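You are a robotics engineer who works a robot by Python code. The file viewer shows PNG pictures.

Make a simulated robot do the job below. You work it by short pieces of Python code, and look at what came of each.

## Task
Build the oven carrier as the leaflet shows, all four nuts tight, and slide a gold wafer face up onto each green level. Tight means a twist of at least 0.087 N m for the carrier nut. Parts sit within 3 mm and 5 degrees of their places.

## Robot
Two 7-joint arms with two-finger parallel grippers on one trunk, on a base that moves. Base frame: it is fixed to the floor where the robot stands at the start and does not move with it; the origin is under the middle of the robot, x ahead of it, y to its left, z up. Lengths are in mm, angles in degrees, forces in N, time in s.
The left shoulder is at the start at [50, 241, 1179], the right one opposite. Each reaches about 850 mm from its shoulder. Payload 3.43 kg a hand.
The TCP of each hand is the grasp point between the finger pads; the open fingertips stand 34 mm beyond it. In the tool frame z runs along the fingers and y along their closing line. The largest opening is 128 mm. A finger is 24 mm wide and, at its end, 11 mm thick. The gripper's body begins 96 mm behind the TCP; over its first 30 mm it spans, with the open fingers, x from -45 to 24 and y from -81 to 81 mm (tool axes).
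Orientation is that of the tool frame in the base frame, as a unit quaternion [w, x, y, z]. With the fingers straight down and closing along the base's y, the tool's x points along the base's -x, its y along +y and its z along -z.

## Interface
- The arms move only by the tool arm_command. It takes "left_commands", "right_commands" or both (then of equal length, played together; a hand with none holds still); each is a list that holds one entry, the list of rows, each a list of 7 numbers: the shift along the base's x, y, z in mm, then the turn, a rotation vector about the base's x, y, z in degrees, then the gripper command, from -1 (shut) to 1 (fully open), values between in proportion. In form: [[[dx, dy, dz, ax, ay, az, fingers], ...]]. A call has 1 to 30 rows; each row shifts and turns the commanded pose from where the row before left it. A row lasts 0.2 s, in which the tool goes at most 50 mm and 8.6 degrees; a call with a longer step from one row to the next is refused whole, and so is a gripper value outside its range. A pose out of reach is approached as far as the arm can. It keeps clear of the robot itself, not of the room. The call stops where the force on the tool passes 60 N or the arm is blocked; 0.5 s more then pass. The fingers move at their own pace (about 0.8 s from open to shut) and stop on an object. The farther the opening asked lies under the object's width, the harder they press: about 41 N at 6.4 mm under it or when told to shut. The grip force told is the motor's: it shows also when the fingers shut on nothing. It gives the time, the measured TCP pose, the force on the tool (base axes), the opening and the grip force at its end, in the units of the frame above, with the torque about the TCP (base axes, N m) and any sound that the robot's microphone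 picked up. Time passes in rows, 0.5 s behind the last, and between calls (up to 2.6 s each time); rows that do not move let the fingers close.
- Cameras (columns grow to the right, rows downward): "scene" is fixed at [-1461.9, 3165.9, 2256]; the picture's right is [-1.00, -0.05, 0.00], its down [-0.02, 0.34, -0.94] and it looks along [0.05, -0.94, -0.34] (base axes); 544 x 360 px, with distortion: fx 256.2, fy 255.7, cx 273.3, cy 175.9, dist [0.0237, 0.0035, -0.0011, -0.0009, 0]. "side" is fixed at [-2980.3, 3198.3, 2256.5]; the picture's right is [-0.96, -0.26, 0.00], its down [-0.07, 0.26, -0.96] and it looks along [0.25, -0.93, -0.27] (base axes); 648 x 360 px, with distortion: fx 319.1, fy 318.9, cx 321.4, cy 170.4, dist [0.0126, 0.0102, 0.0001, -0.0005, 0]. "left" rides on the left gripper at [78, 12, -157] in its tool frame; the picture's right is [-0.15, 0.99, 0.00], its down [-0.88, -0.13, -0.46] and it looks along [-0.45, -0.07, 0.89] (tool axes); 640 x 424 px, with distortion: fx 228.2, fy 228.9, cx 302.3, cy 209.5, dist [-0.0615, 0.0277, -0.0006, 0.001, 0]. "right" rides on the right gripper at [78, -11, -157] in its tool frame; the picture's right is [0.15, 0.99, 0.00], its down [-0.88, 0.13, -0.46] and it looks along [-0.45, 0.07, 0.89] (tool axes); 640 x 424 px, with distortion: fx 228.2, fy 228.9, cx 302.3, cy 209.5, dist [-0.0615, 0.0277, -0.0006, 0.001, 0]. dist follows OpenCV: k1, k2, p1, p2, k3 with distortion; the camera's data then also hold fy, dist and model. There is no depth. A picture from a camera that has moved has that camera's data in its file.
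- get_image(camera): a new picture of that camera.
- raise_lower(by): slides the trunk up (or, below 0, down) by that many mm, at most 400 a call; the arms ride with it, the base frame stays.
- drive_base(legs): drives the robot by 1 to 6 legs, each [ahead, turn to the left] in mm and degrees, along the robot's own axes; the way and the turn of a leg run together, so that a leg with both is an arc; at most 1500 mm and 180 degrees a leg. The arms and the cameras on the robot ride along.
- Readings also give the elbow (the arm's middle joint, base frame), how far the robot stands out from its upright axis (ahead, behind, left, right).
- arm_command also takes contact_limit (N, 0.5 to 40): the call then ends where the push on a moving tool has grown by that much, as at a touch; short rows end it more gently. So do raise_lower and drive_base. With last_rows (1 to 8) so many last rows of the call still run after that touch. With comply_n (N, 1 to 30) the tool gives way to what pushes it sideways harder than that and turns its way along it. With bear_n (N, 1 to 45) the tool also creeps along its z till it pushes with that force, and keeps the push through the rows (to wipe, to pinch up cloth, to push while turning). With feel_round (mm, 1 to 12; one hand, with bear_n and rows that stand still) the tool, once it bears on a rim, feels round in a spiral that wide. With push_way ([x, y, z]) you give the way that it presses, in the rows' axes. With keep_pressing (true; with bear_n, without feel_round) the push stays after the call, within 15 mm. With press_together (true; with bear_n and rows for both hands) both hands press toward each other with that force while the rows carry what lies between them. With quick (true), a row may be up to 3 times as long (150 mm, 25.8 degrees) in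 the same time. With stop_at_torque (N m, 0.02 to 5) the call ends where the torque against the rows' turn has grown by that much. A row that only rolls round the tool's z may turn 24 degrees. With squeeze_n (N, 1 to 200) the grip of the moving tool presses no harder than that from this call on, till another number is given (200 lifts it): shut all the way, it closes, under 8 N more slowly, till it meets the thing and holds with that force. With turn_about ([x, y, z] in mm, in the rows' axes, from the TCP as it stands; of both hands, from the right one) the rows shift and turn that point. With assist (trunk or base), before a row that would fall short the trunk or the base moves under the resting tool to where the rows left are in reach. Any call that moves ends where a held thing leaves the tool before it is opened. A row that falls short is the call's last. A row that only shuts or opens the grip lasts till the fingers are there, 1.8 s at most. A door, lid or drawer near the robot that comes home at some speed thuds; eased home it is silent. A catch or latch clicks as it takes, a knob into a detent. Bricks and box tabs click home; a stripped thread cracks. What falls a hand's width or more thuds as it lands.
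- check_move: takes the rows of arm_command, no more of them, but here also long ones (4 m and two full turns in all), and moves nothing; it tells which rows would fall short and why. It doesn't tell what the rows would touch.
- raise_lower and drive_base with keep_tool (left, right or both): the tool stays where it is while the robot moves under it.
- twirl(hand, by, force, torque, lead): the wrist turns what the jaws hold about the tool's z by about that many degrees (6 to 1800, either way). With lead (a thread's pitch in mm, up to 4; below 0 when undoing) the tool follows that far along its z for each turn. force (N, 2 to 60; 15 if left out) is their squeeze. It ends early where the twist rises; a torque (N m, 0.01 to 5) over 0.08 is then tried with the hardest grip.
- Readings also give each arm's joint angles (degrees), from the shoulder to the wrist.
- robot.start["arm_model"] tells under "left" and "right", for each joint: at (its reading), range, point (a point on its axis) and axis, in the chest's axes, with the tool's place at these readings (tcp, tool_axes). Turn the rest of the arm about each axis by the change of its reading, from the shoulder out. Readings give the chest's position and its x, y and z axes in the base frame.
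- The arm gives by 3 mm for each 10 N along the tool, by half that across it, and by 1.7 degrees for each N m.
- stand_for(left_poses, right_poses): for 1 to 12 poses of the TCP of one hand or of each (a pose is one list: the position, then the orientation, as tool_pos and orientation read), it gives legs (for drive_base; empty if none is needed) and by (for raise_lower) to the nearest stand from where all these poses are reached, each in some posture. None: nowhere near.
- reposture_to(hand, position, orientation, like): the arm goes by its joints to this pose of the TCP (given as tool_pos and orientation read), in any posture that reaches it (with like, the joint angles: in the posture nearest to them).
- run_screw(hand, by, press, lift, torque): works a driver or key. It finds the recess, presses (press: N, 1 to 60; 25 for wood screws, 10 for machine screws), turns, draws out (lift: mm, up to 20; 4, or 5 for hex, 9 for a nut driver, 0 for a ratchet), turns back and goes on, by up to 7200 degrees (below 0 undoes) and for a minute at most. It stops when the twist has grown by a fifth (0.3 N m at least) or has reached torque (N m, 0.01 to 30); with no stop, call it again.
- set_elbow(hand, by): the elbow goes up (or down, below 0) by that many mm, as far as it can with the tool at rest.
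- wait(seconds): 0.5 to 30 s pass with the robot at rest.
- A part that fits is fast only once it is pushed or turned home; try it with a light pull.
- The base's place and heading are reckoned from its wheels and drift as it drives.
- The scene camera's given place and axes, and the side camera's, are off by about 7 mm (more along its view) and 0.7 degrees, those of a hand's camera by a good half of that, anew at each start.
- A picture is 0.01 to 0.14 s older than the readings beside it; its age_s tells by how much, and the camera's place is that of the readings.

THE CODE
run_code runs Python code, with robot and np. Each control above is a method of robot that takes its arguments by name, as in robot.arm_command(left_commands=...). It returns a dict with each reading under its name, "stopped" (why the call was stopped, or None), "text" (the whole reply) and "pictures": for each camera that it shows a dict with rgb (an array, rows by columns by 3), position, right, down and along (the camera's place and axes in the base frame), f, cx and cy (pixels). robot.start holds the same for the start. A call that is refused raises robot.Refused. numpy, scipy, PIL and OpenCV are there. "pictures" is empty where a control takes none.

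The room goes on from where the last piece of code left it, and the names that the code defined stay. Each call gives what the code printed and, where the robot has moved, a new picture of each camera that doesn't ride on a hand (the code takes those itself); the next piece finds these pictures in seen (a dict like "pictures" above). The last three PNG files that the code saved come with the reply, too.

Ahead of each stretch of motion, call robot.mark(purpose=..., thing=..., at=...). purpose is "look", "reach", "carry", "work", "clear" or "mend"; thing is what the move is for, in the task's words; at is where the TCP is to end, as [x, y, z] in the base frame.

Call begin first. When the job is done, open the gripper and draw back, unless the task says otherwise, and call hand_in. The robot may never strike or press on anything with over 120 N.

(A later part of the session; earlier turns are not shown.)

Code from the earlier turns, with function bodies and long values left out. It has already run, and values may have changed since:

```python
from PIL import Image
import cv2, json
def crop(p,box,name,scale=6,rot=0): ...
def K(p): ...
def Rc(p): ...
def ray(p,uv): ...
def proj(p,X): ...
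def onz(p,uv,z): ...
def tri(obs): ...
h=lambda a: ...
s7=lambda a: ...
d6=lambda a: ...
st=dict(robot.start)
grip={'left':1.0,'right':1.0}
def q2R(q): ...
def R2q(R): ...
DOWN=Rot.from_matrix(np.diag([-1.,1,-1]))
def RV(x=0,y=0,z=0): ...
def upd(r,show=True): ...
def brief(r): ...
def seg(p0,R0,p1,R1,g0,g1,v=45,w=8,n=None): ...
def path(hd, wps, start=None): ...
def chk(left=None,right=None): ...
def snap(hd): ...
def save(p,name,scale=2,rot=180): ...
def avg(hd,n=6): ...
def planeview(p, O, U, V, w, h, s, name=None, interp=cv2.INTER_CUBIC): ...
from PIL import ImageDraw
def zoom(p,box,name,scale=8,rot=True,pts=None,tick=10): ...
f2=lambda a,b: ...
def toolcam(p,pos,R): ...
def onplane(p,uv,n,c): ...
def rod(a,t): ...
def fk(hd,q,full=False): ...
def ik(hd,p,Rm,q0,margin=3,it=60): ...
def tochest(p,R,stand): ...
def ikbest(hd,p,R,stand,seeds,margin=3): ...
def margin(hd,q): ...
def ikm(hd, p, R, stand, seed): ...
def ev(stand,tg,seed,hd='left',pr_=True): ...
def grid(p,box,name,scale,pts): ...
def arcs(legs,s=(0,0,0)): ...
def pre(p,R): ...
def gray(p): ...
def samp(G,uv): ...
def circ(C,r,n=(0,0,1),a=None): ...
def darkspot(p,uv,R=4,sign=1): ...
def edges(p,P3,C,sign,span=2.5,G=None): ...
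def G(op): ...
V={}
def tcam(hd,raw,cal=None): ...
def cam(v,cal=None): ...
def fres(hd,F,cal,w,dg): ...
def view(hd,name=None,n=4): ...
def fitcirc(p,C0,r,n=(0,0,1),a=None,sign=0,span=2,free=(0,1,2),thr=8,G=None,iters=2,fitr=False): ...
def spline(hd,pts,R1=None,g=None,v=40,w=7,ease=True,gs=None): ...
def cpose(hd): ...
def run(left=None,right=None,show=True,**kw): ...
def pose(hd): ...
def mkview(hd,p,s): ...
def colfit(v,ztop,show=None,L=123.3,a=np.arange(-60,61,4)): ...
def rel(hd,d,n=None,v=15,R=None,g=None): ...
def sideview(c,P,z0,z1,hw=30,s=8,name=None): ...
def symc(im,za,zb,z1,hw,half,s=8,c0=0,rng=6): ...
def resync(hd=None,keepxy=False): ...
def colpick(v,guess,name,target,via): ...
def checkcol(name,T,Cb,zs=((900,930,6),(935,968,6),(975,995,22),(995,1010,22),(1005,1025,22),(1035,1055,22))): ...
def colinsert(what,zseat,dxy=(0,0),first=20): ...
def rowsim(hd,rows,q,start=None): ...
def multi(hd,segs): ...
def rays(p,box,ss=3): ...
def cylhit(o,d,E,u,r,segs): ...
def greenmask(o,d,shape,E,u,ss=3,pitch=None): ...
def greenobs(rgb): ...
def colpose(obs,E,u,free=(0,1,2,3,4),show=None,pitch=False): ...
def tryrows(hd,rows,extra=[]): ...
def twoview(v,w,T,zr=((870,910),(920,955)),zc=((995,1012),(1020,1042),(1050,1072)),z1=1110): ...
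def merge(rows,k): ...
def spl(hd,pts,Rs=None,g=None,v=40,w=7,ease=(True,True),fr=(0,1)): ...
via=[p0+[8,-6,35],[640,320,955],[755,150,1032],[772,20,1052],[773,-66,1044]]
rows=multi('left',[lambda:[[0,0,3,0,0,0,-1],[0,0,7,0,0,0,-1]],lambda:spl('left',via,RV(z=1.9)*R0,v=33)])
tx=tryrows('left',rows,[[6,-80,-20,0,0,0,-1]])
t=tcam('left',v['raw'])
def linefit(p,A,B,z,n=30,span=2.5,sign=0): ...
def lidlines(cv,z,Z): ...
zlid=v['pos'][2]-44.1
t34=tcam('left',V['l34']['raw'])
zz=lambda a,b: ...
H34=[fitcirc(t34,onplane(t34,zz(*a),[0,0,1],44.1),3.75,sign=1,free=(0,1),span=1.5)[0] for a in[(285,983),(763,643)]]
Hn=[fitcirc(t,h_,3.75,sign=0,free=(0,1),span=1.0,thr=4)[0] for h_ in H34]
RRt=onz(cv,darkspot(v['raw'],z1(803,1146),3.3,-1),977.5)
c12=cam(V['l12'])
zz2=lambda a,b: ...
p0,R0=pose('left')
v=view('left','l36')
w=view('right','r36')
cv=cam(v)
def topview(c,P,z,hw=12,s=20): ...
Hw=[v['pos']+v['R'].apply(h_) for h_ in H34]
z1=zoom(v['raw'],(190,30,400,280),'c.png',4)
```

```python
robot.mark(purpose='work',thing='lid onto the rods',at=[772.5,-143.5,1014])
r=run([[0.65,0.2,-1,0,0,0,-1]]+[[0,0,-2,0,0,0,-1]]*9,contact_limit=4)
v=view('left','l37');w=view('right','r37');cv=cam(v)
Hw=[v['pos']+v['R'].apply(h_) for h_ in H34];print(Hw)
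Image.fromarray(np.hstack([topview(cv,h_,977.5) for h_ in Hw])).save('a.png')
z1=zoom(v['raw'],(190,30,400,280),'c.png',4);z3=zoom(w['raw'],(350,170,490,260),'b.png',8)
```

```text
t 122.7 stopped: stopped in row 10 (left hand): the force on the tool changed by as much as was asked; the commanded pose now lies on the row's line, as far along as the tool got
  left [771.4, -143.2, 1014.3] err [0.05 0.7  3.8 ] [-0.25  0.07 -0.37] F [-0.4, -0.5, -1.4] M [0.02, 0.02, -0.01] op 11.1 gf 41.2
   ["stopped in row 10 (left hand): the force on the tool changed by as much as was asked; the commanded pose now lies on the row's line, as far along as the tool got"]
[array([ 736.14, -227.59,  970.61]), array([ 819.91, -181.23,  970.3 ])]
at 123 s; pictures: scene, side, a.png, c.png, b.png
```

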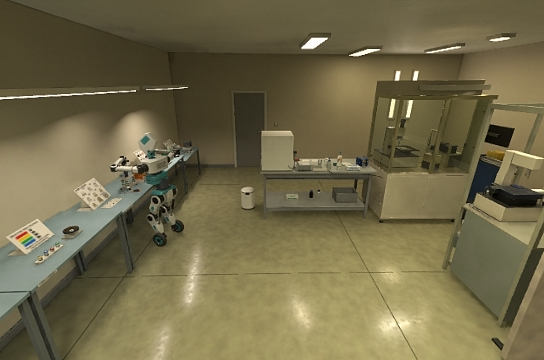

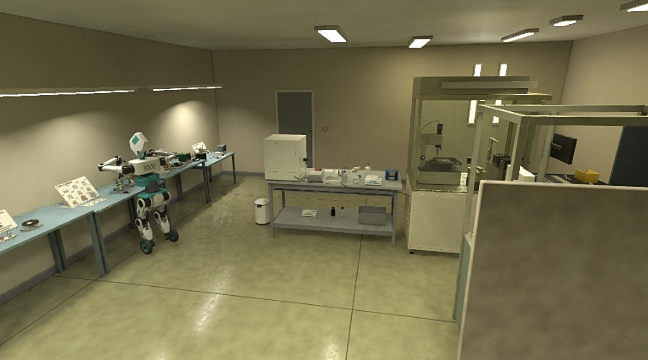

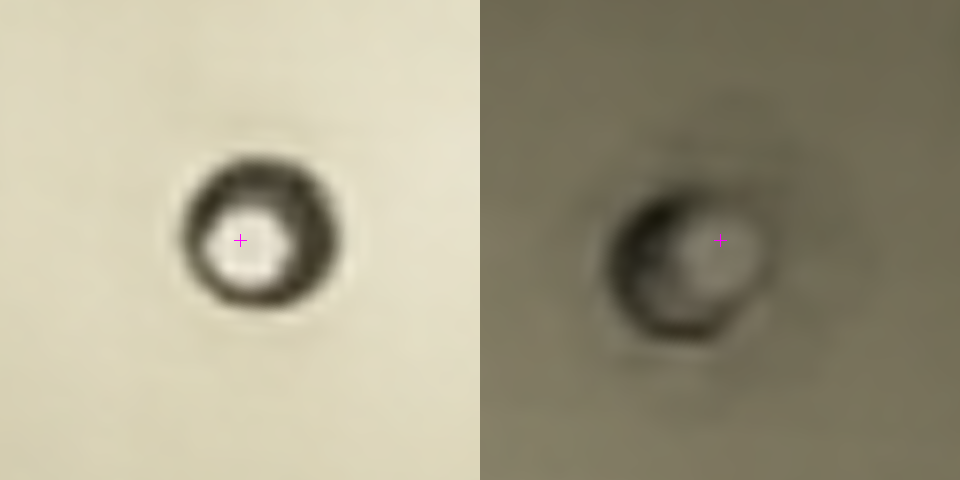

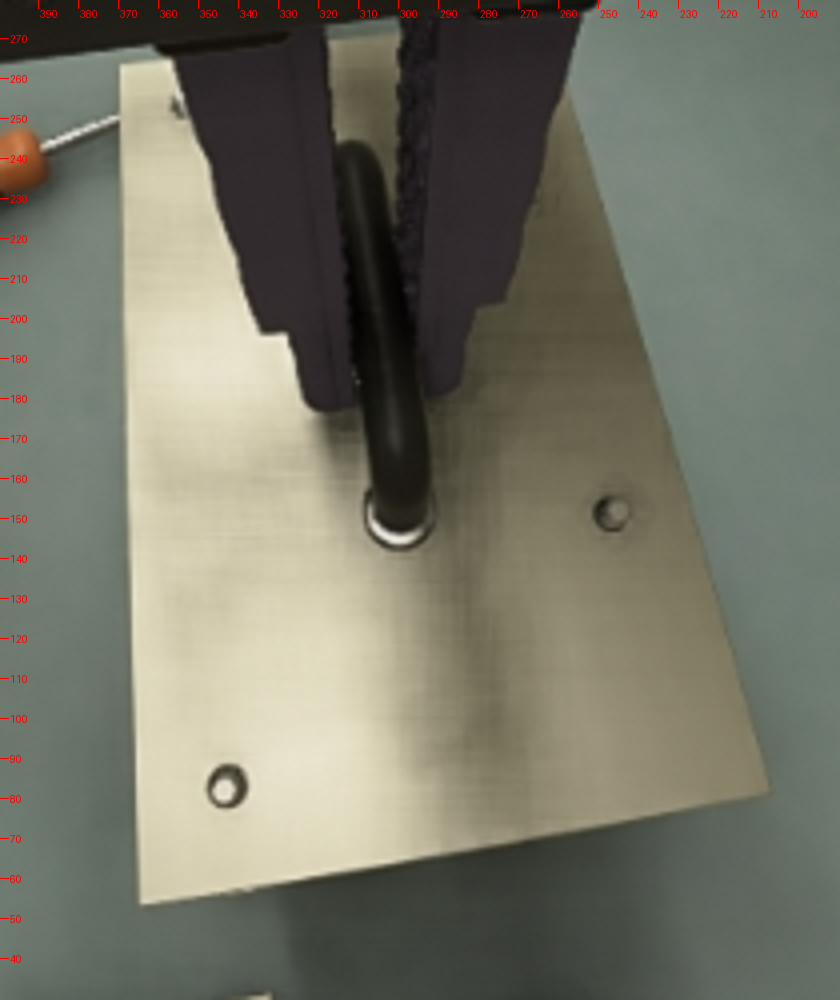

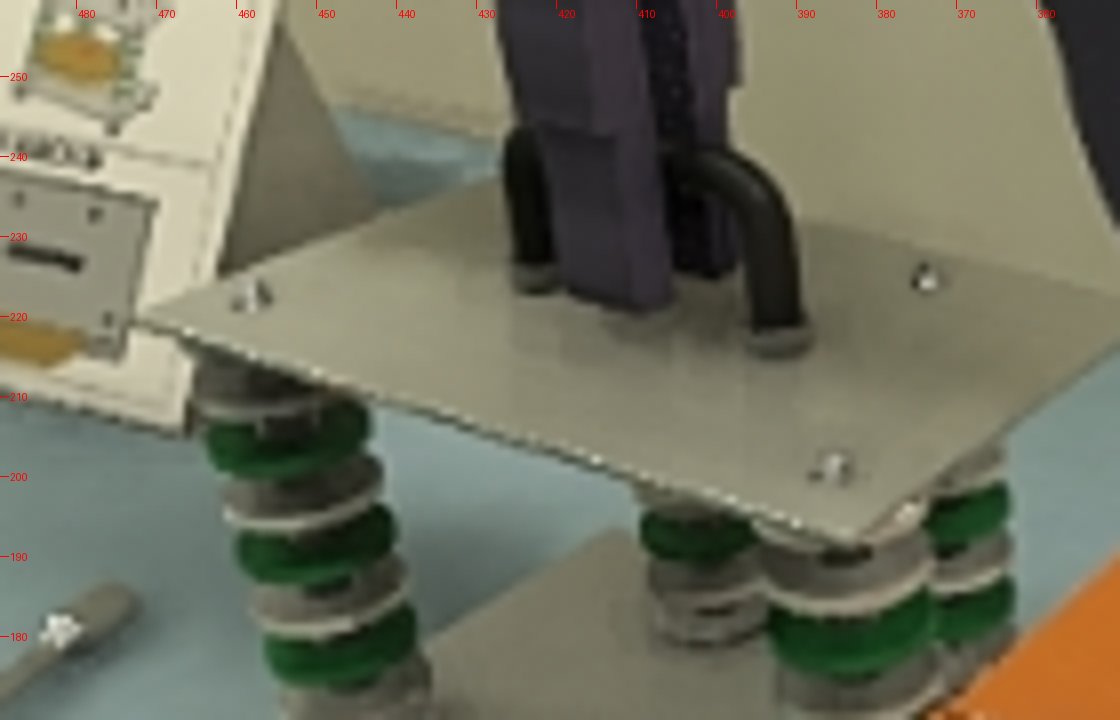

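```python
N0=[[642.5,267.5],[636.5,337.2],[630.6,407],[624.6,476.7]]
ims=[]
for n,k in(('l4',0),('l10',1),('l17',2),('l22',3)):
    ims.append(topview(cam(V[n]),N0[k],838,14,10))
row1=np.hstack(ims)
ims=[]
for n,k in(('l8',0),('l33',2),('l34',3),('l33',3)):
    ims.append(topview(cam(V[n]),N0[k],838,14,10))
Image.fromarray(np.vstack([row1,np.hstack(ims)])).save('a.png')
ims=[sideview(cam(V[n]),N0[k],810,860,hw=15,s=10)[0] for n,k in(('r33',0),('r33',1),('l34',3),('l34',2))]
I=Image.fromarray(np.hstack(ims));dr=ImageDraw.Draw(I)
for z in range(815,860,5): dr.line([0,(860-z)*10,15,(860-z)*10],fill='red');dr.text((18,(860-z)*10-5),str(z),fill='red')
I.save('b.png')
```

```text
at 123 s; pictures: a.png, b.png
```

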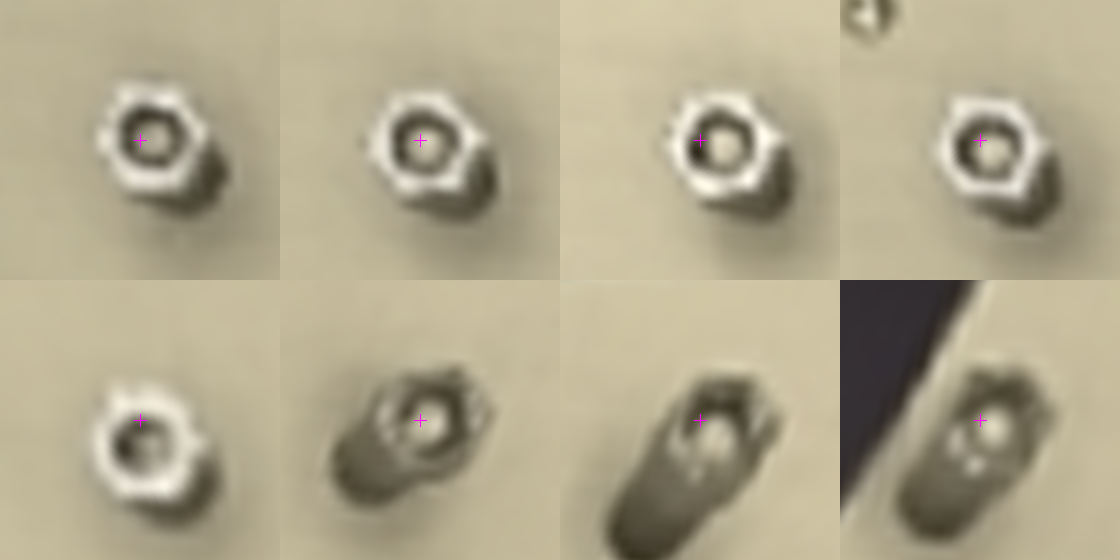

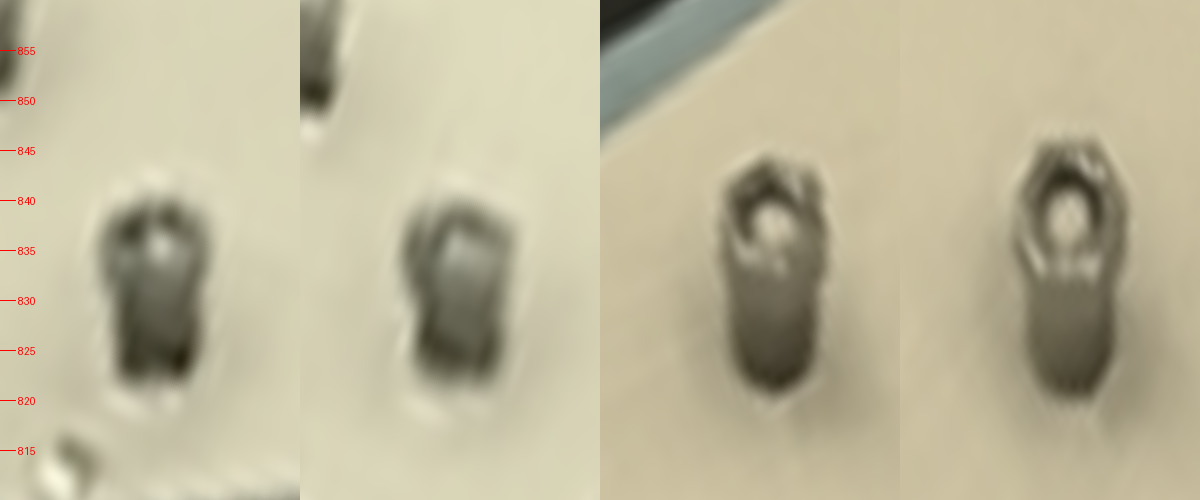

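```python
robot.mark(purpose='clear',thing='lid',at=[771,-143,1062])
run([[0,0,0,0,0,0,G(30)]]);view('left','l38');view('right','r38')
Rn=RV(z=117)*DOWN
p0,R0=pose('left')
rows=multi('left',[lambda:[[0,0,14,0,0,0,G(30)],[0,0,28,0,0,0,G(30)]],lambda:spl('left',[p0+[-3,25,62],[755,-10,1060],[700,180,970],[648,262,905],[643.2,267.3,882]],Rn,G(20),v=44,ease=(False,True))])
tx=tryrows('left',rows,[[0,0,-15,0,0,0,0],[0,0,40,0,0,0,0],[100,-150,110,0,0,0,0],[70,-200,30,0,0,0,0],[10,-100,-30,0,0,0,0]]);print(len(rows),tx)
if 'every row' in tx:
    robot.mark(purpose='reach',thing='first nut',at=[643.2,267.3,867.3])
    run(rows);print(st['left_joint angles'])
    v=view('left','l39',8);w=view('right','r39');z1=zoom(v['raw'],(260,130,360,240),'a.png',9);z3=zoom(w['raw'],(350,150,490,260),'b.png',7)
    Image.fromarray(topview(cam(v),[643.2,267.3],838.2,12,30)).save('c.png')
```

```text
t 123.5 stopped: None
  left [771.4, -143.3, 1014.4] err [ 0.  -0.1  0.1] [0. 0. 0.] F [0.16, 0.04, -0.54] M [0.02, 0.02, 0.01] op 30.0 gf 0.1
16 every row is in reach
t 127.1 stopped: None
  left [643.9, 267.0, 882.6] err [ 0.7 -0.3  0.6] [-0.06 -0.1   0.33] F [0.5, -0.2, 0.6] M [-0.01, 0.0, 0.04] op 20.1 gf 0.0
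[83.2, 111.7, -97.4, 129.9, -97.0, 77.9, -28.5]
at 127 s; pictures: scene, side, a.png, b.png, c.png
```

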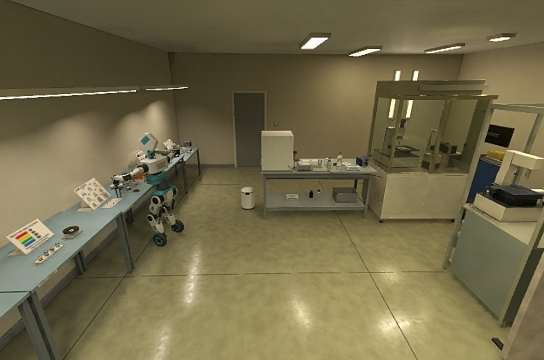

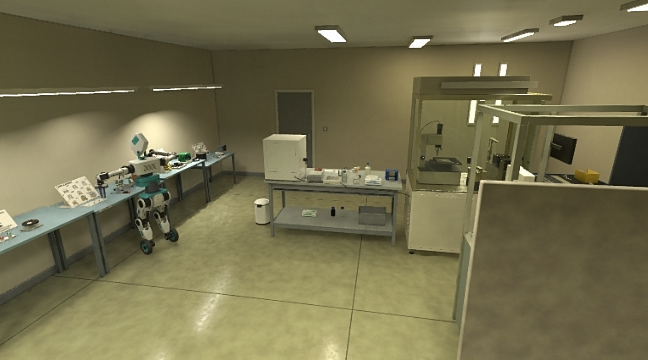

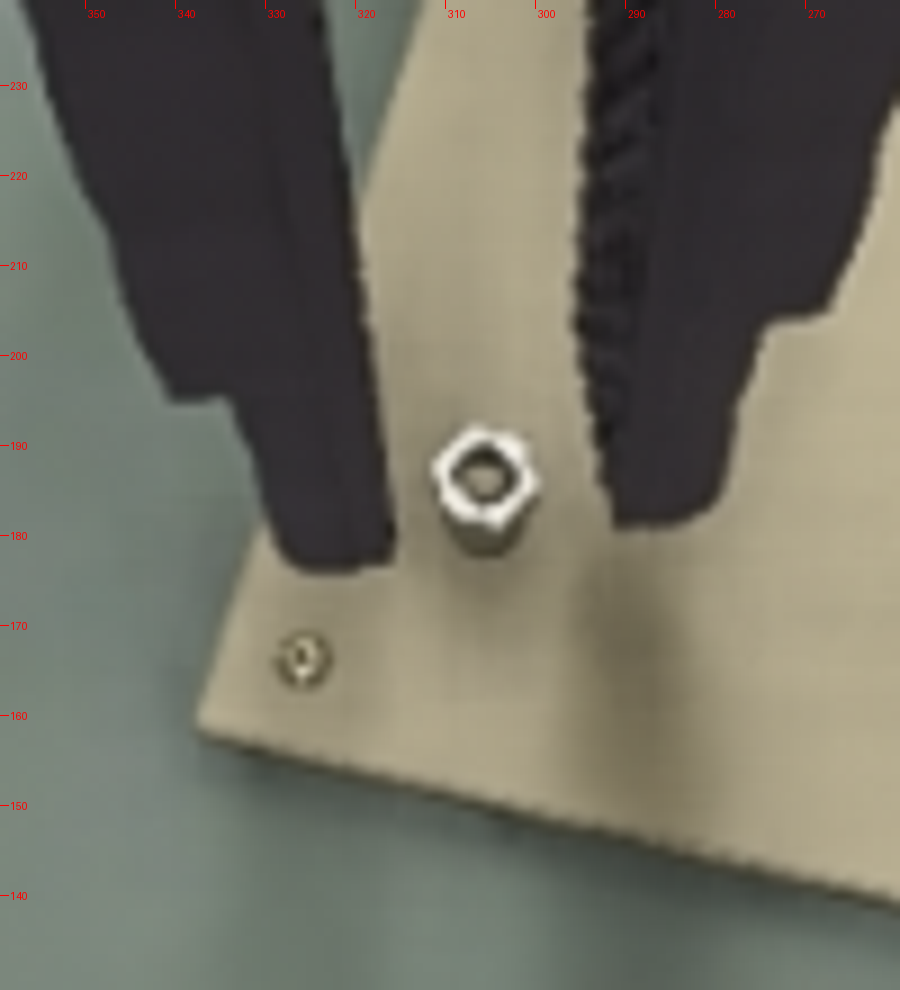

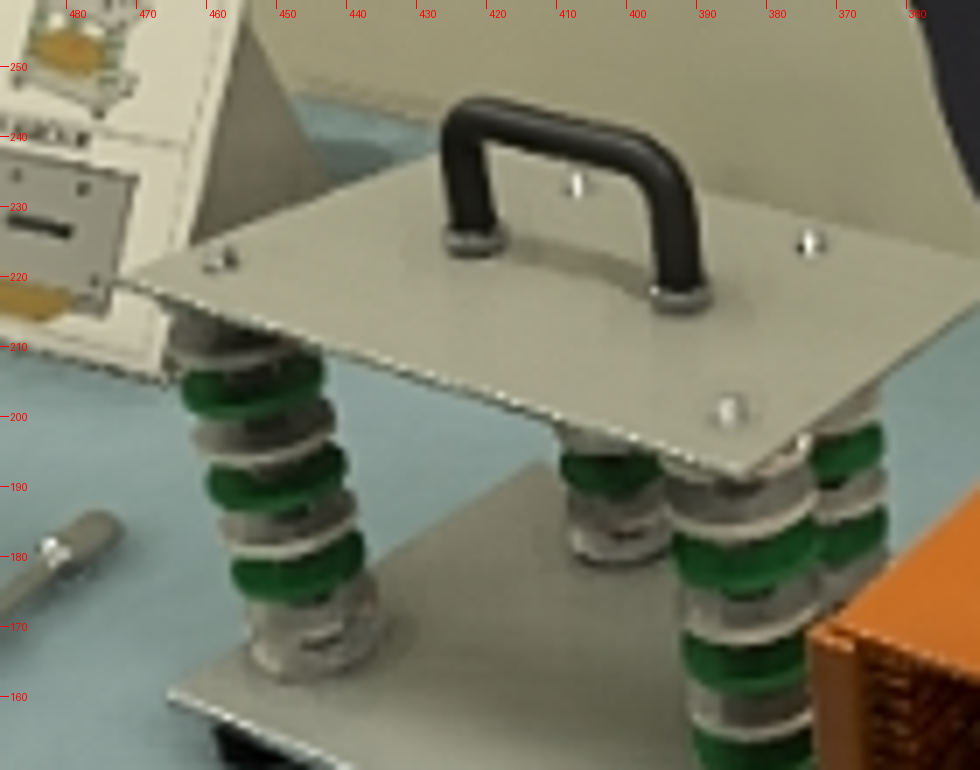

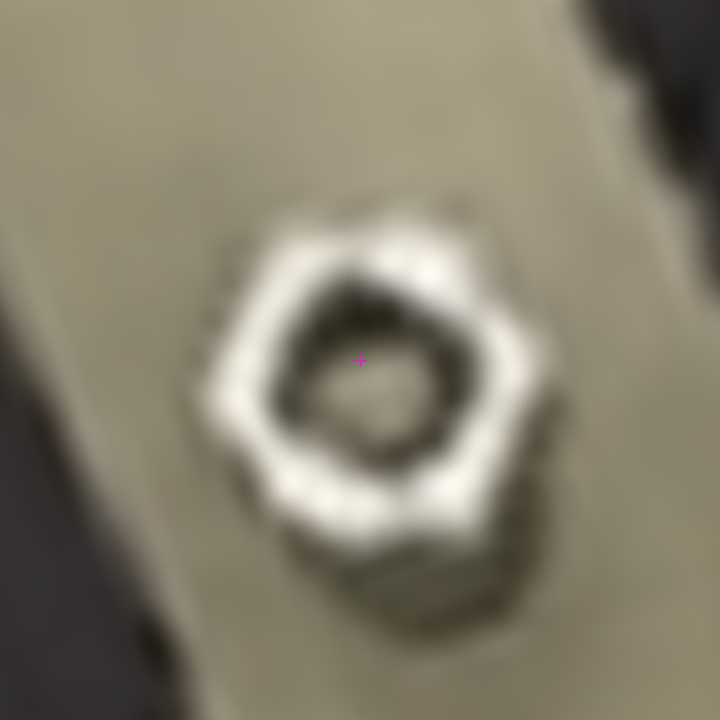

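```python
def nutfit(c,P,z,ang0=4.,rng=2.0):
    s=10;hw=10;im=planeview(c,[P[0]-hw,P[1]+hw,z],[1,0,0],[0,-1,0],2*hw,2*hw,s).astype(np.float32).mean(2)
    g=(np.arange(140)+.5)/s-7;X,Y=np.meshgrid(g,-g);best=None
    for a in np.arange(ang0-28,ang0+30,2.):
        hx=np.max([X*np.cos(np.radians(a+30+60*k))+Y*np.sin(np.radians(a+30+60*k)) for k in range(6)],0);r=np.hypot(X,Y)
        T=cv2.GaussianBlur(((hx<5)&(r>3.4)).astype(np.float32),(0,0),4);m=((hx<6.2)&(r>2.4)).astype(np.float32)
        res=cv2.matchTemplate(im,(T-(T*m).sum()/m.sum())*m,cv2.TM_CCORR);k=np.unravel_index(res.argmax(),res.shape)
        if best is None or res.max()>best[0]: best=(res.max(),a,k)
    k=best[2];return np.array([P[0]+(k[1]-30)/s,P[1]-(k[0]-30)/s,z]),best[1]
Nn,ang=nutfit(cam(v),[643.2,267.3],838.2);print(Nn,ang)
for n,k in(('l4',0),('l10',1),('l17',2),('l22',3)): print(nutfit(cam(V[n]),np.array(N0[k])+[1,0],838.2))
d=Nn-v['pos'];d[2]=867.3-882.3;print(d)
Rn=RV(z=123)*DOWN
run(rel('left',d,n=3,R=Rn))
v=view('left','l40',8);z1=zoom(v['raw'],(270,150,350,230),'a.png',10)
Nn,ang=nutfit(cam(v),Nn,838.2);print(Nn,ang,v['R'].inv().apply(Nn-v['pos']))
w=view('right','r40',8);sideview(cam(w),Nn,810,880,hw=35,s=10,name='b.png');
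```

```text
[643.7 266.6 838.2] 8.0
(array([643.8, 267.7, 838.2]), np.float64(2.0))
(array([637. , 336.9, 838.2]), np.float64(8.0))
(array([632.8, 406.5, 838.2]), np.float64(10.0))
(array([625.6, 475.8, 838.2]), np.float64(2.0))
[ -0.2  -0.4 -15. ]
t 128.1 stopped: None
  left [642.3, 266.1, 867.9] err [-0.7 -0.8  0.9] [-0.05  0.16  0.03] F [-0.7, -0.9, -0.7] M [0.0, 0.02, 0.01] op 20.1 gf 0.1
[641.9 266.8 838.2] 6.0 [-0.78 -0.13 29.7 ]
at 128 s; pictures: scene, side, a.png, b.png
```

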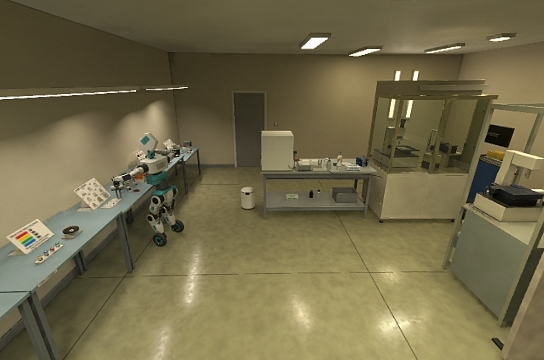

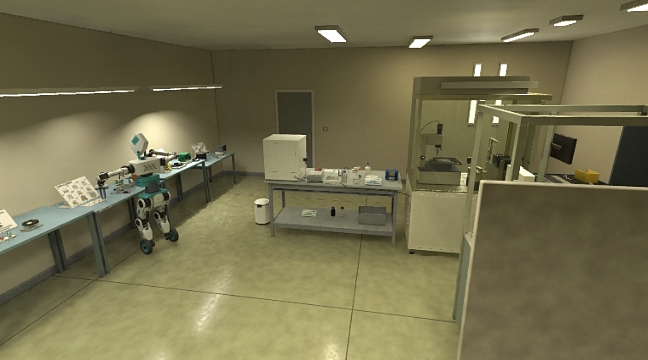

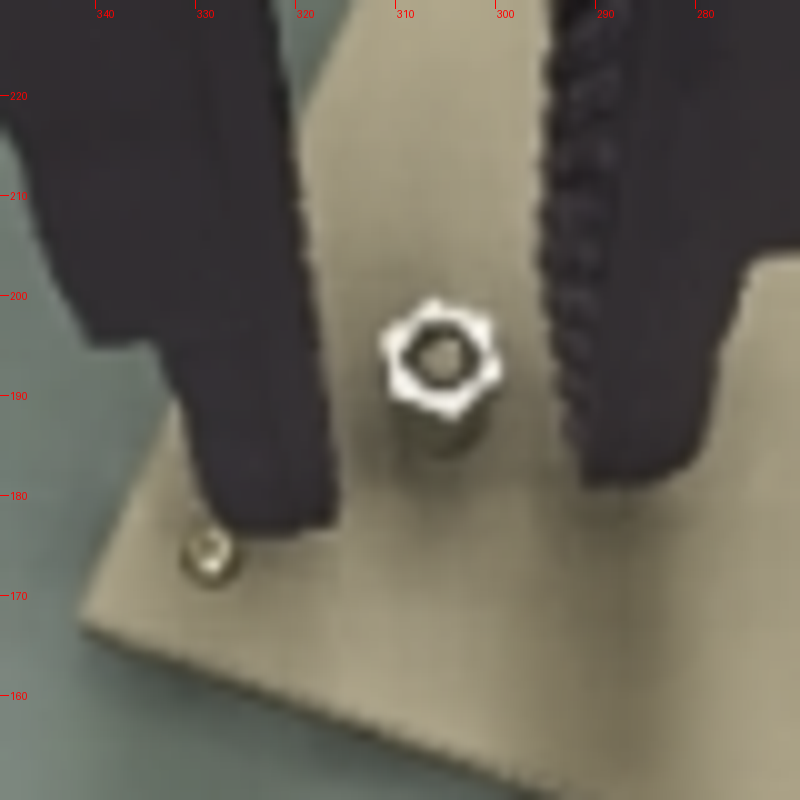

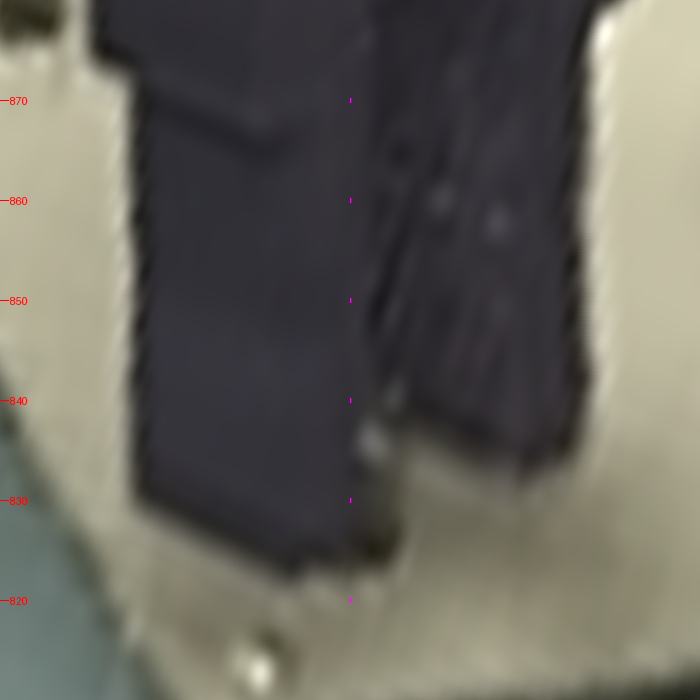

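```python
RODS={'RR':np.array([820.8,-181.9,977.7]),'RL':np.array([814.5,-98.3,977.7]),'FL':np.array([725.4,-64.6,977.7]),'FR':np.array([737.2,-228.6,977.7])}
run([[-0.3,0.45,0,0,0,0,G(20)],[0,0,0,0,0,0,-1]])
vg=view('left','l41',8);zoom(vg['raw'],(270,150,350,230),'a.png',8)
p0,R0=pose('left');tx_=R0.apply([1,0,0])
hov=RODS['RR']-tx_*14;hov[2]=1018
rows=multi('left',[lambda:[[0,0,3,0,0,0,-1],[0,0,7,0,0,0,-1]],lambda:spl('left',[p0+[3,-4,35],[735,170,975],[812,-10,1040],[820,-120,1032],hov],None,-1,v=40,ease=(False,True))])
tx=tryrows('left',rows,[[5,-10,-15,0,0,0,-1]]);print(len(rows),tx,st['left_opening'])
if 'every row' in tx and st['left_opening']>7:
    robot.mark(purpose='carry',thing='first nut',at=hov.tolist())
    run(rows);print(st['left_joint angles'])
    v=view('left','l42',8);w=view('right','r42',8);z1=zoom(v['raw'],(270,150,350,230),'b.png',10);z3=zoom(w['raw'],(350,190,420,260),'c.png',10)
```

```text
t 129.2 stopped: None
  left [643.4, 267.3, 867.9] err [ 0.7  -0.05  0.9 ] [-0.05  0.16  0.13] F [-0.3, -0.1, -0.1] M [0.01, -0.01, 0.01] op 8.9 gf 41.5
18 every row is in reach 8.9
t 133.3 stopped: None
  left [813.3, -169.9, 1019.7] err [0.12 0.26 1.7 ] [-0.05  0.16  0.13] F [-0.1, -0.5, -0.8] M [0.02, -0.01, -0.01] op 8.8 gf 40.5
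[96.4, 19.8, -85.6, 77.9, -85.3, 97.7, 17.3]
at 133 s; pictures: scene, side, a.png, b.png, c.png
```

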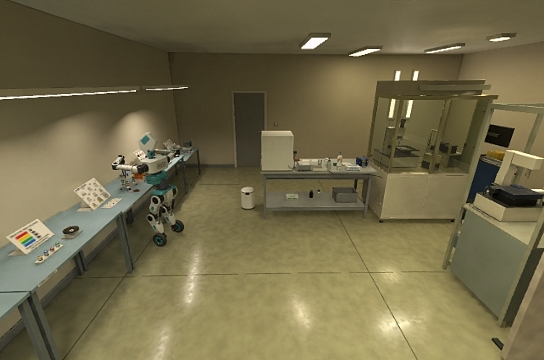

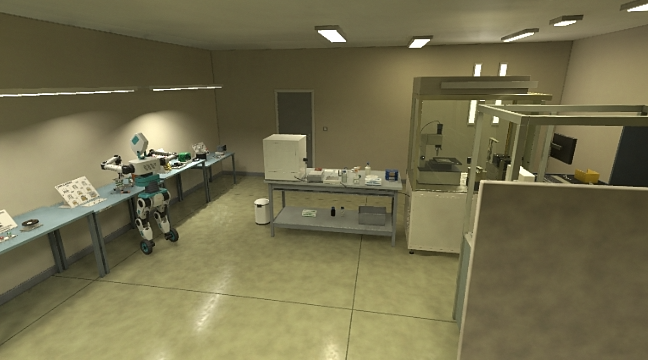

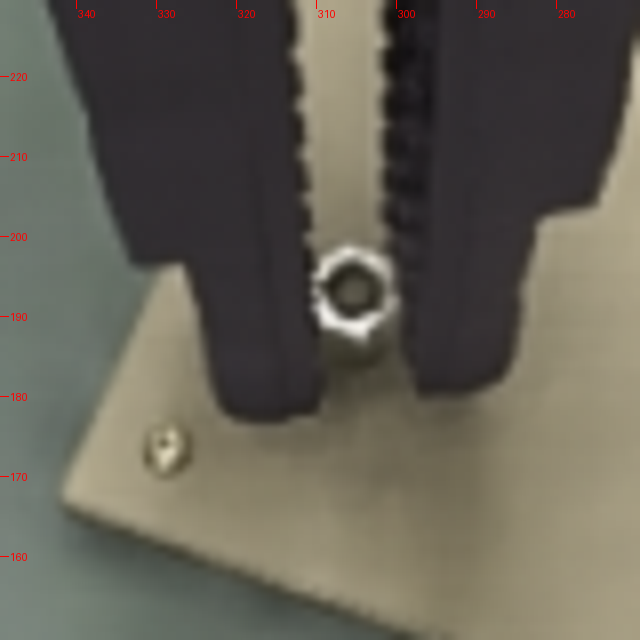

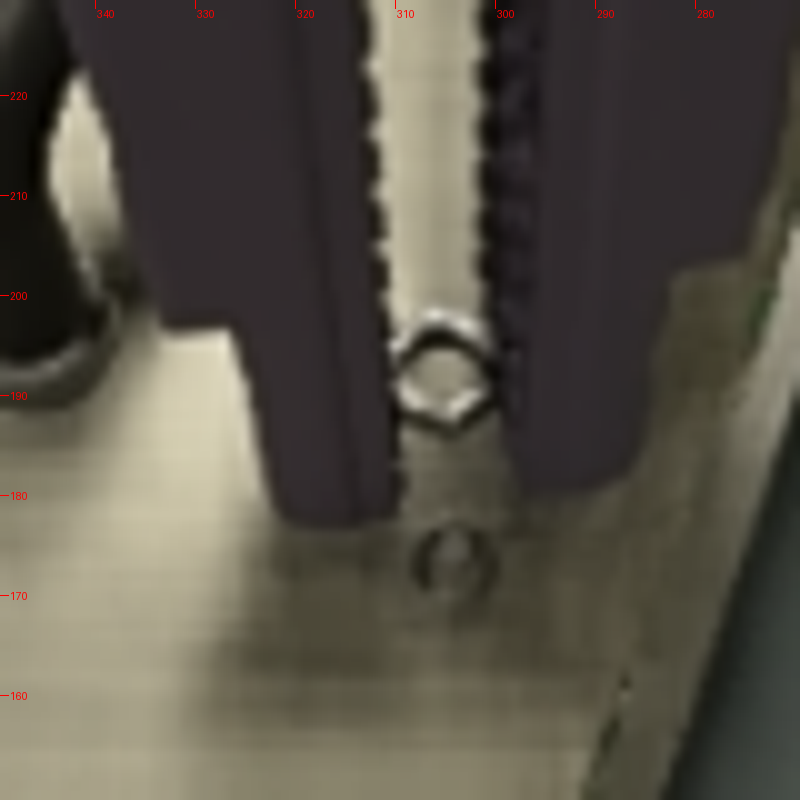

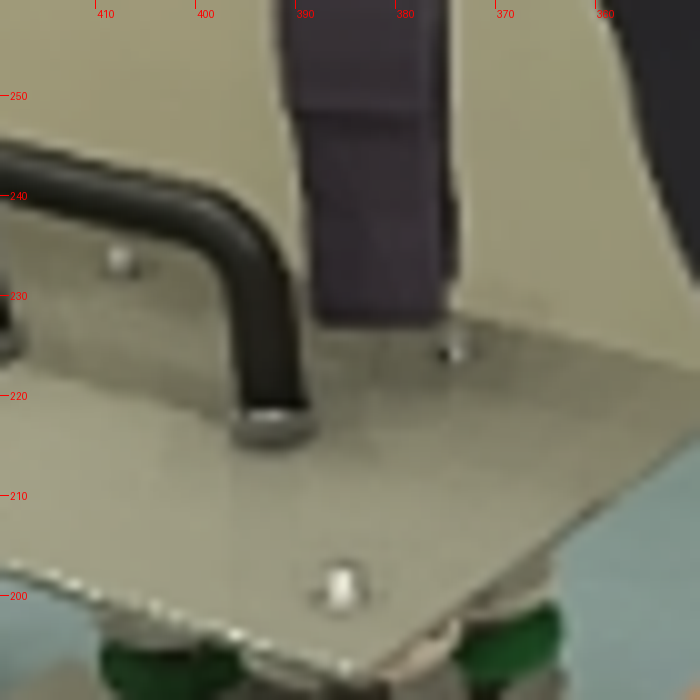

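```python
def stretch(im):
    f=im.astype(float);lo,hi=np.percentile(f,[.5,99.5]);return np.clip((f-lo)/(hi-lo)*255,0,255).astype(np.uint8)
def tv(c,P,z,hw=8,s=30):
    im=stretch(planeview(c,[P[0]-hw,P[1]+hw,z],[1,0,0],[0,-1,0],2*hw,2*hw,s)).copy();n=im.shape[0]//2
    for k in range(-4,5): im[n-1:n+1,n+k*s-1:n+k*s+1]=[255,0,255];im[n+k*s-1:n+k*s+1,n-1:n+1]=[255,0,255]
    return im
v=view('left','l42',16);cv=cam(v)
tg_=tcam('left',vg['raw']);cg=cam(vg)
Ng,ang=nutfit(cg,Nn,vg['pos'][2]-29.2);Nt=vg['R'].inv().apply(Ng-vg['pos']);print('nut in tool',Nt,ang)
Nw=v['pos']+v['R'].apply(Nt)
Image.fromarray(np.hstack([tv(cv,RODS['RR'],977.7),tv(cv,Nw,Nw[2])])).save('a.png');print(Nw)
sideview(cam(w),RODS['RR'],955,1025,hw=35,s=10,name='b.png');
```

```text
nut in tool [ 0.08 -0.16 29.2 ] 4.0
[ 813.4 -169.9  990.5]
at 133 s; pictures: a.png, b.png
```

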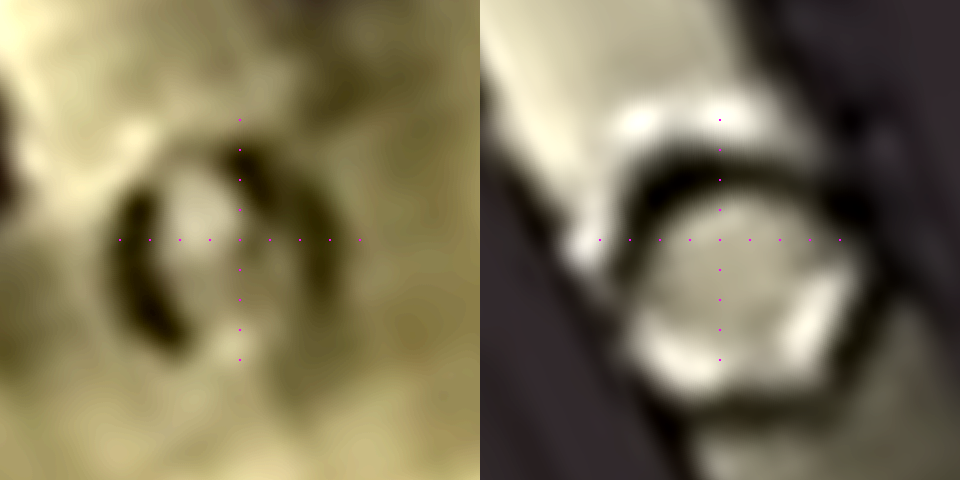

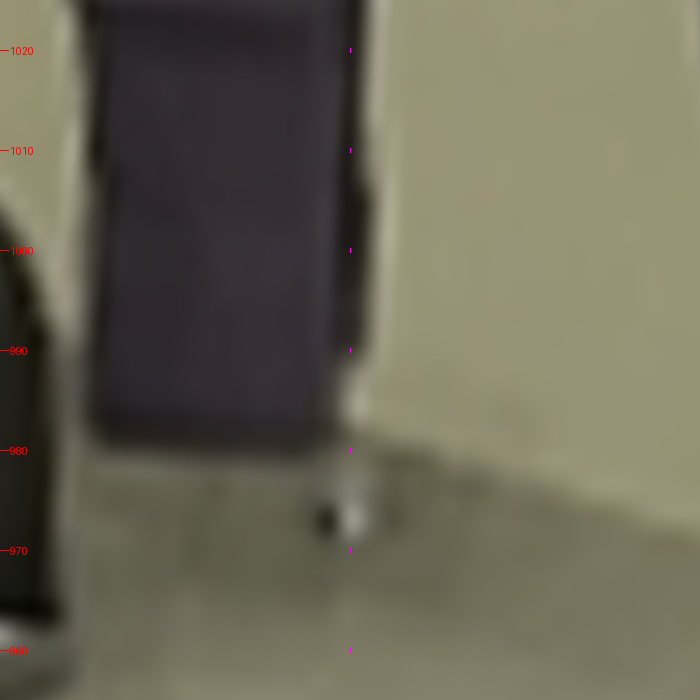

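```python
robot.mark(purpose='carry',thing='first nut',at=[819.3,-180.9,1011])
run(rel('left',[5.85,-10.9,-2.5],n=3))
v=view('left','l43',8);w=view('right','r43',8);cv=cam(v);Nw=v['pos']+v['R'].apply(Nt);print(Nw)
a=sideview(cam(w),RODS['RR'],960,1008,hw=24,s=10)[0]
Image.fromarray(np.hstack([tv(cv,Nw,977.7),a])).save('a.png')
```

```text
t 134.4 stopped: None
  left [819.6, -180.7, 1016.6] err [0.57 0.36 1.1 ] [-0.05  0.16  0.13] F [-0.5, -0.1, -0.1] M [-0.01, 0.0, 0.0] op 8.8 gf 41.4
[ 819.7 -180.7  987.4]
at 134 s; pictures: scene, side, a.png
```

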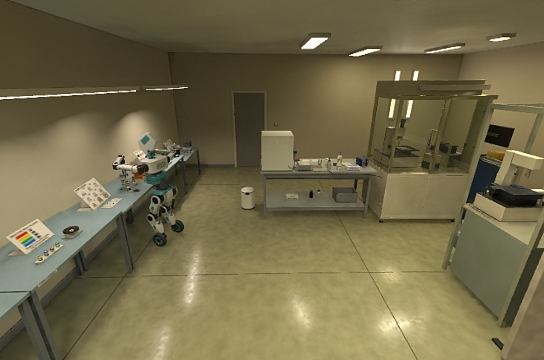

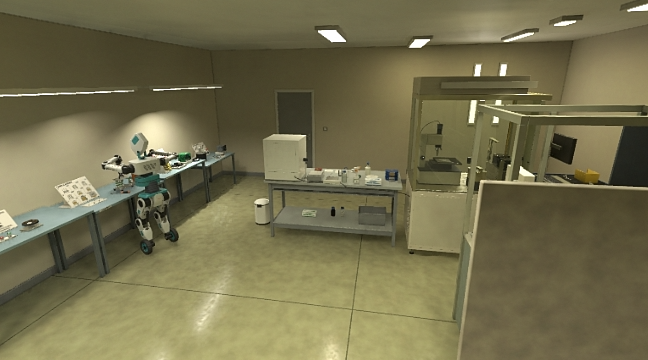

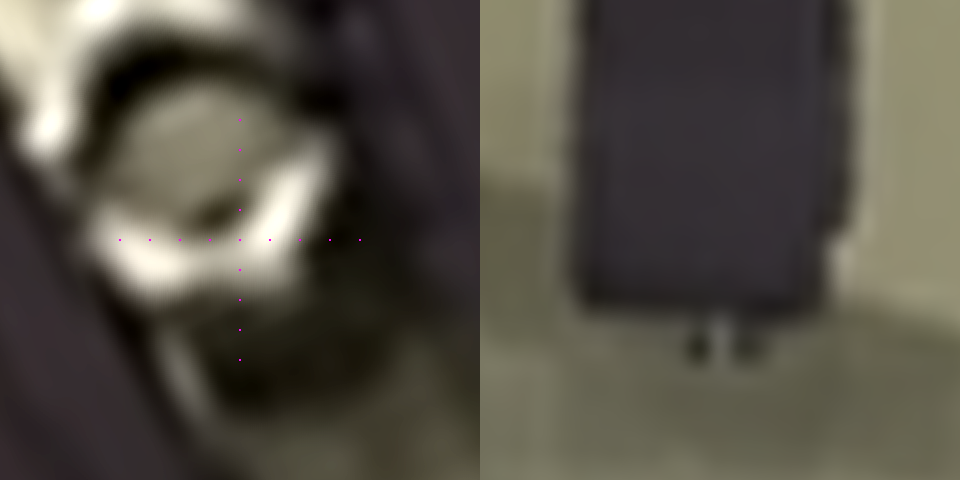

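```python
r=run([[0.2,-0.3,-1,0,0,0,-1]]+[[0,0,-1.2,0,0,0,-1]]*8,contact_limit=2.5)
v=view('left','l44',8);w=view('right','r44',8);cv=cam(v);Nw=v['pos']+v['R'].apply(Nt);print(Nw)
a=sideview(cam(w),RODS['RR'],960,1008,hw=24,s=10)[0]
Image.fromarray(np.hstack([tv(cv,Nw,Nw[2]),a])).save('a.png');print(st['text'])
```

```text
t 136.4 stopped: stopped in row 8 (left hand): the force on the tool changed by as much as was asked; the commanded pose now lies on the row's line, as far along as the tool got
  left [820.5, -181.0, 1008.5] err [1.27 0.36 3.6 ] [-0.05  0.16  0.13] F [0.8, -1.0, 0.9] M [-0.02, -0.03, 0.0] op 8.8 gf 41.5
   ["stopped in row 8 (left hand): the force on the tool changed by as much as was asked; the commanded pose now lies on the row's line, as far along as the tool got"]
[ 820.6 -181.   979.3]
clock: 136.4
left_tool_pos: [820.5, -181.0, 1008.5]
left_orientation: [0.001, 0.879, -0.476, -0.001]
left_ft_force: [0.8, -1.0, 0.9]
left_moment: [-0.02, -0.03, 0.0]
left_opening: 8.8
left_grip_force: 41.5
left_joint angles: [95.5, 17.5, -86.2, 74.5, -86.2, 96.7, 16.1]
left_elbow: [715.3, 98.6, 1209.2]
right_tool_pos: [635.6, -415.4, 1089.5]
right_orientation: [0.3, -0.147, 0.941, 0.046]
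right_ft_force: [-0.8, 0.4, 0.6]
right_moment: [-0.01, 0.0, -0.04]
right_opening: 22.1
right_grip_force: 0.0
right_joint angles: [90.9, 70.9, -65.7, 135.2, -90.8, 77.6, -146.7]
right_elbow: [312.7, -668.2, 1190.9]
left joints allow a turn about the tool's z of: [180.0, -150.0]
trunk travel left (down, up): [-350.0, 51.0]
robot x, y, heading: [290.0, -113.9, -15.6]
stands out: [600.0, 280.0, 379.0, 593.0]
chest position: [291.4, -114.8, 1178.3]
chest axes: [[0.9642, -0.2653, 0.0], [0.2653, 0.9642, 0.0], [0.0, 0.0, 1.0]]
stopped in row 8 (left hand): the force on the tool changed by as much as was asked; the commanded pose now lies on the row's line, as far along as the tool got
at 136 s; pictures: scene, side, a.png
```

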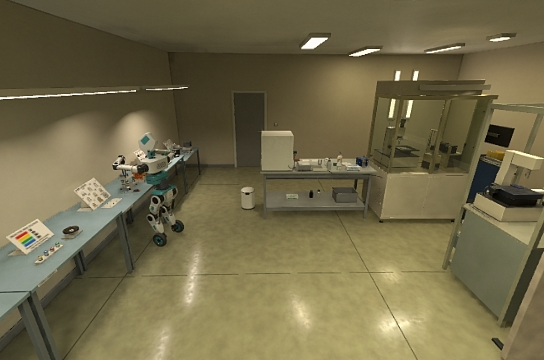

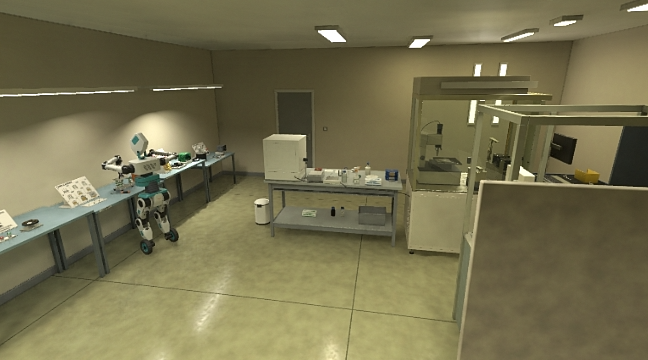

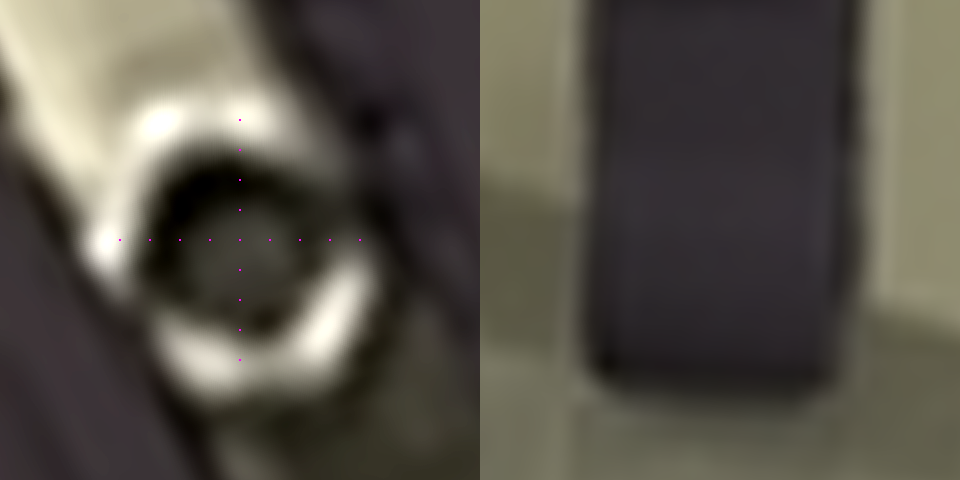

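```python
robot.mark(purpose='work',thing='first nut',at=[820,-181,1005])
r=robot.twirl(hand='left',by=720,force=15,torque=0.13,lead=1.0);upd(r,False);resync('left');print(r['text']);grip['left']=G(r['left_opening'])
v=view('left','l45',8);w=view('right','r45',8);cv=cam(v)
a=sideview(cam(w),RODS['RR'],960,1008,hw=24,s=10)[0]
Image.fromarray(np.hstack([tv(cv,v['pos'],v['pos'][2]-29.2),a])).save('a.png');zoom(v['raw'],(260,140,360,240),'b.png',8);
```

```text
clock: 180.7
left_tool_pos: [820.4, -182.2, 1007.2]
left_orientation: [-0.002, 0.876, -0.482, 0.001]
left_ft_force: [0.5, 0.0, -0.6]
left_mean force: [-0.09, -0.23, 0.28]
left_moment: [0.0, -0.05, -0.03]
left_opening: 16.6
left_grip_force: 0.1
left_joint angles: [92.8, 17.0, -82.2, 74.3, -89.8, 99.1, 15.2]
left_elbow: [715.3, 96.9, 1195.7]
right_tool_pos: [635.6, -415.4, 1089.6]
right_orientation: [0.3, -0.147, 0.941, 0.046]
right_ft_force: [-0.7, 0.4, 0.7]
right_mean force: [-0.14, -0.29, 0.21]
right_moment: [0.0, -0.03, -0.01]
right_opening: 22.1
right_grip_force: 0.0
right_joint angles: [90.9, 70.9, -65.7, 135.2, -90.8, 77.6, -146.7]
right_elbow: [312.7, -668.2, 1190.9]
trunk travel left (down, up): [-350.0, 51.0]
robot x, y, heading: [290.1, -113.9, -15.6]
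stands out: [599.0, 280.0, 379.0, 593.0]
chest position: [291.4, -114.8, 1178.3]
chest axes: [[0.9642, -0.2653, 0.0], [0.2653, 0.9642, 0.0], [0.0, 0.0, 1.0]]
fingers rolled: 720.0
strokes: 6
at 181 s; pictures: scene, side, a.png, b.png
```

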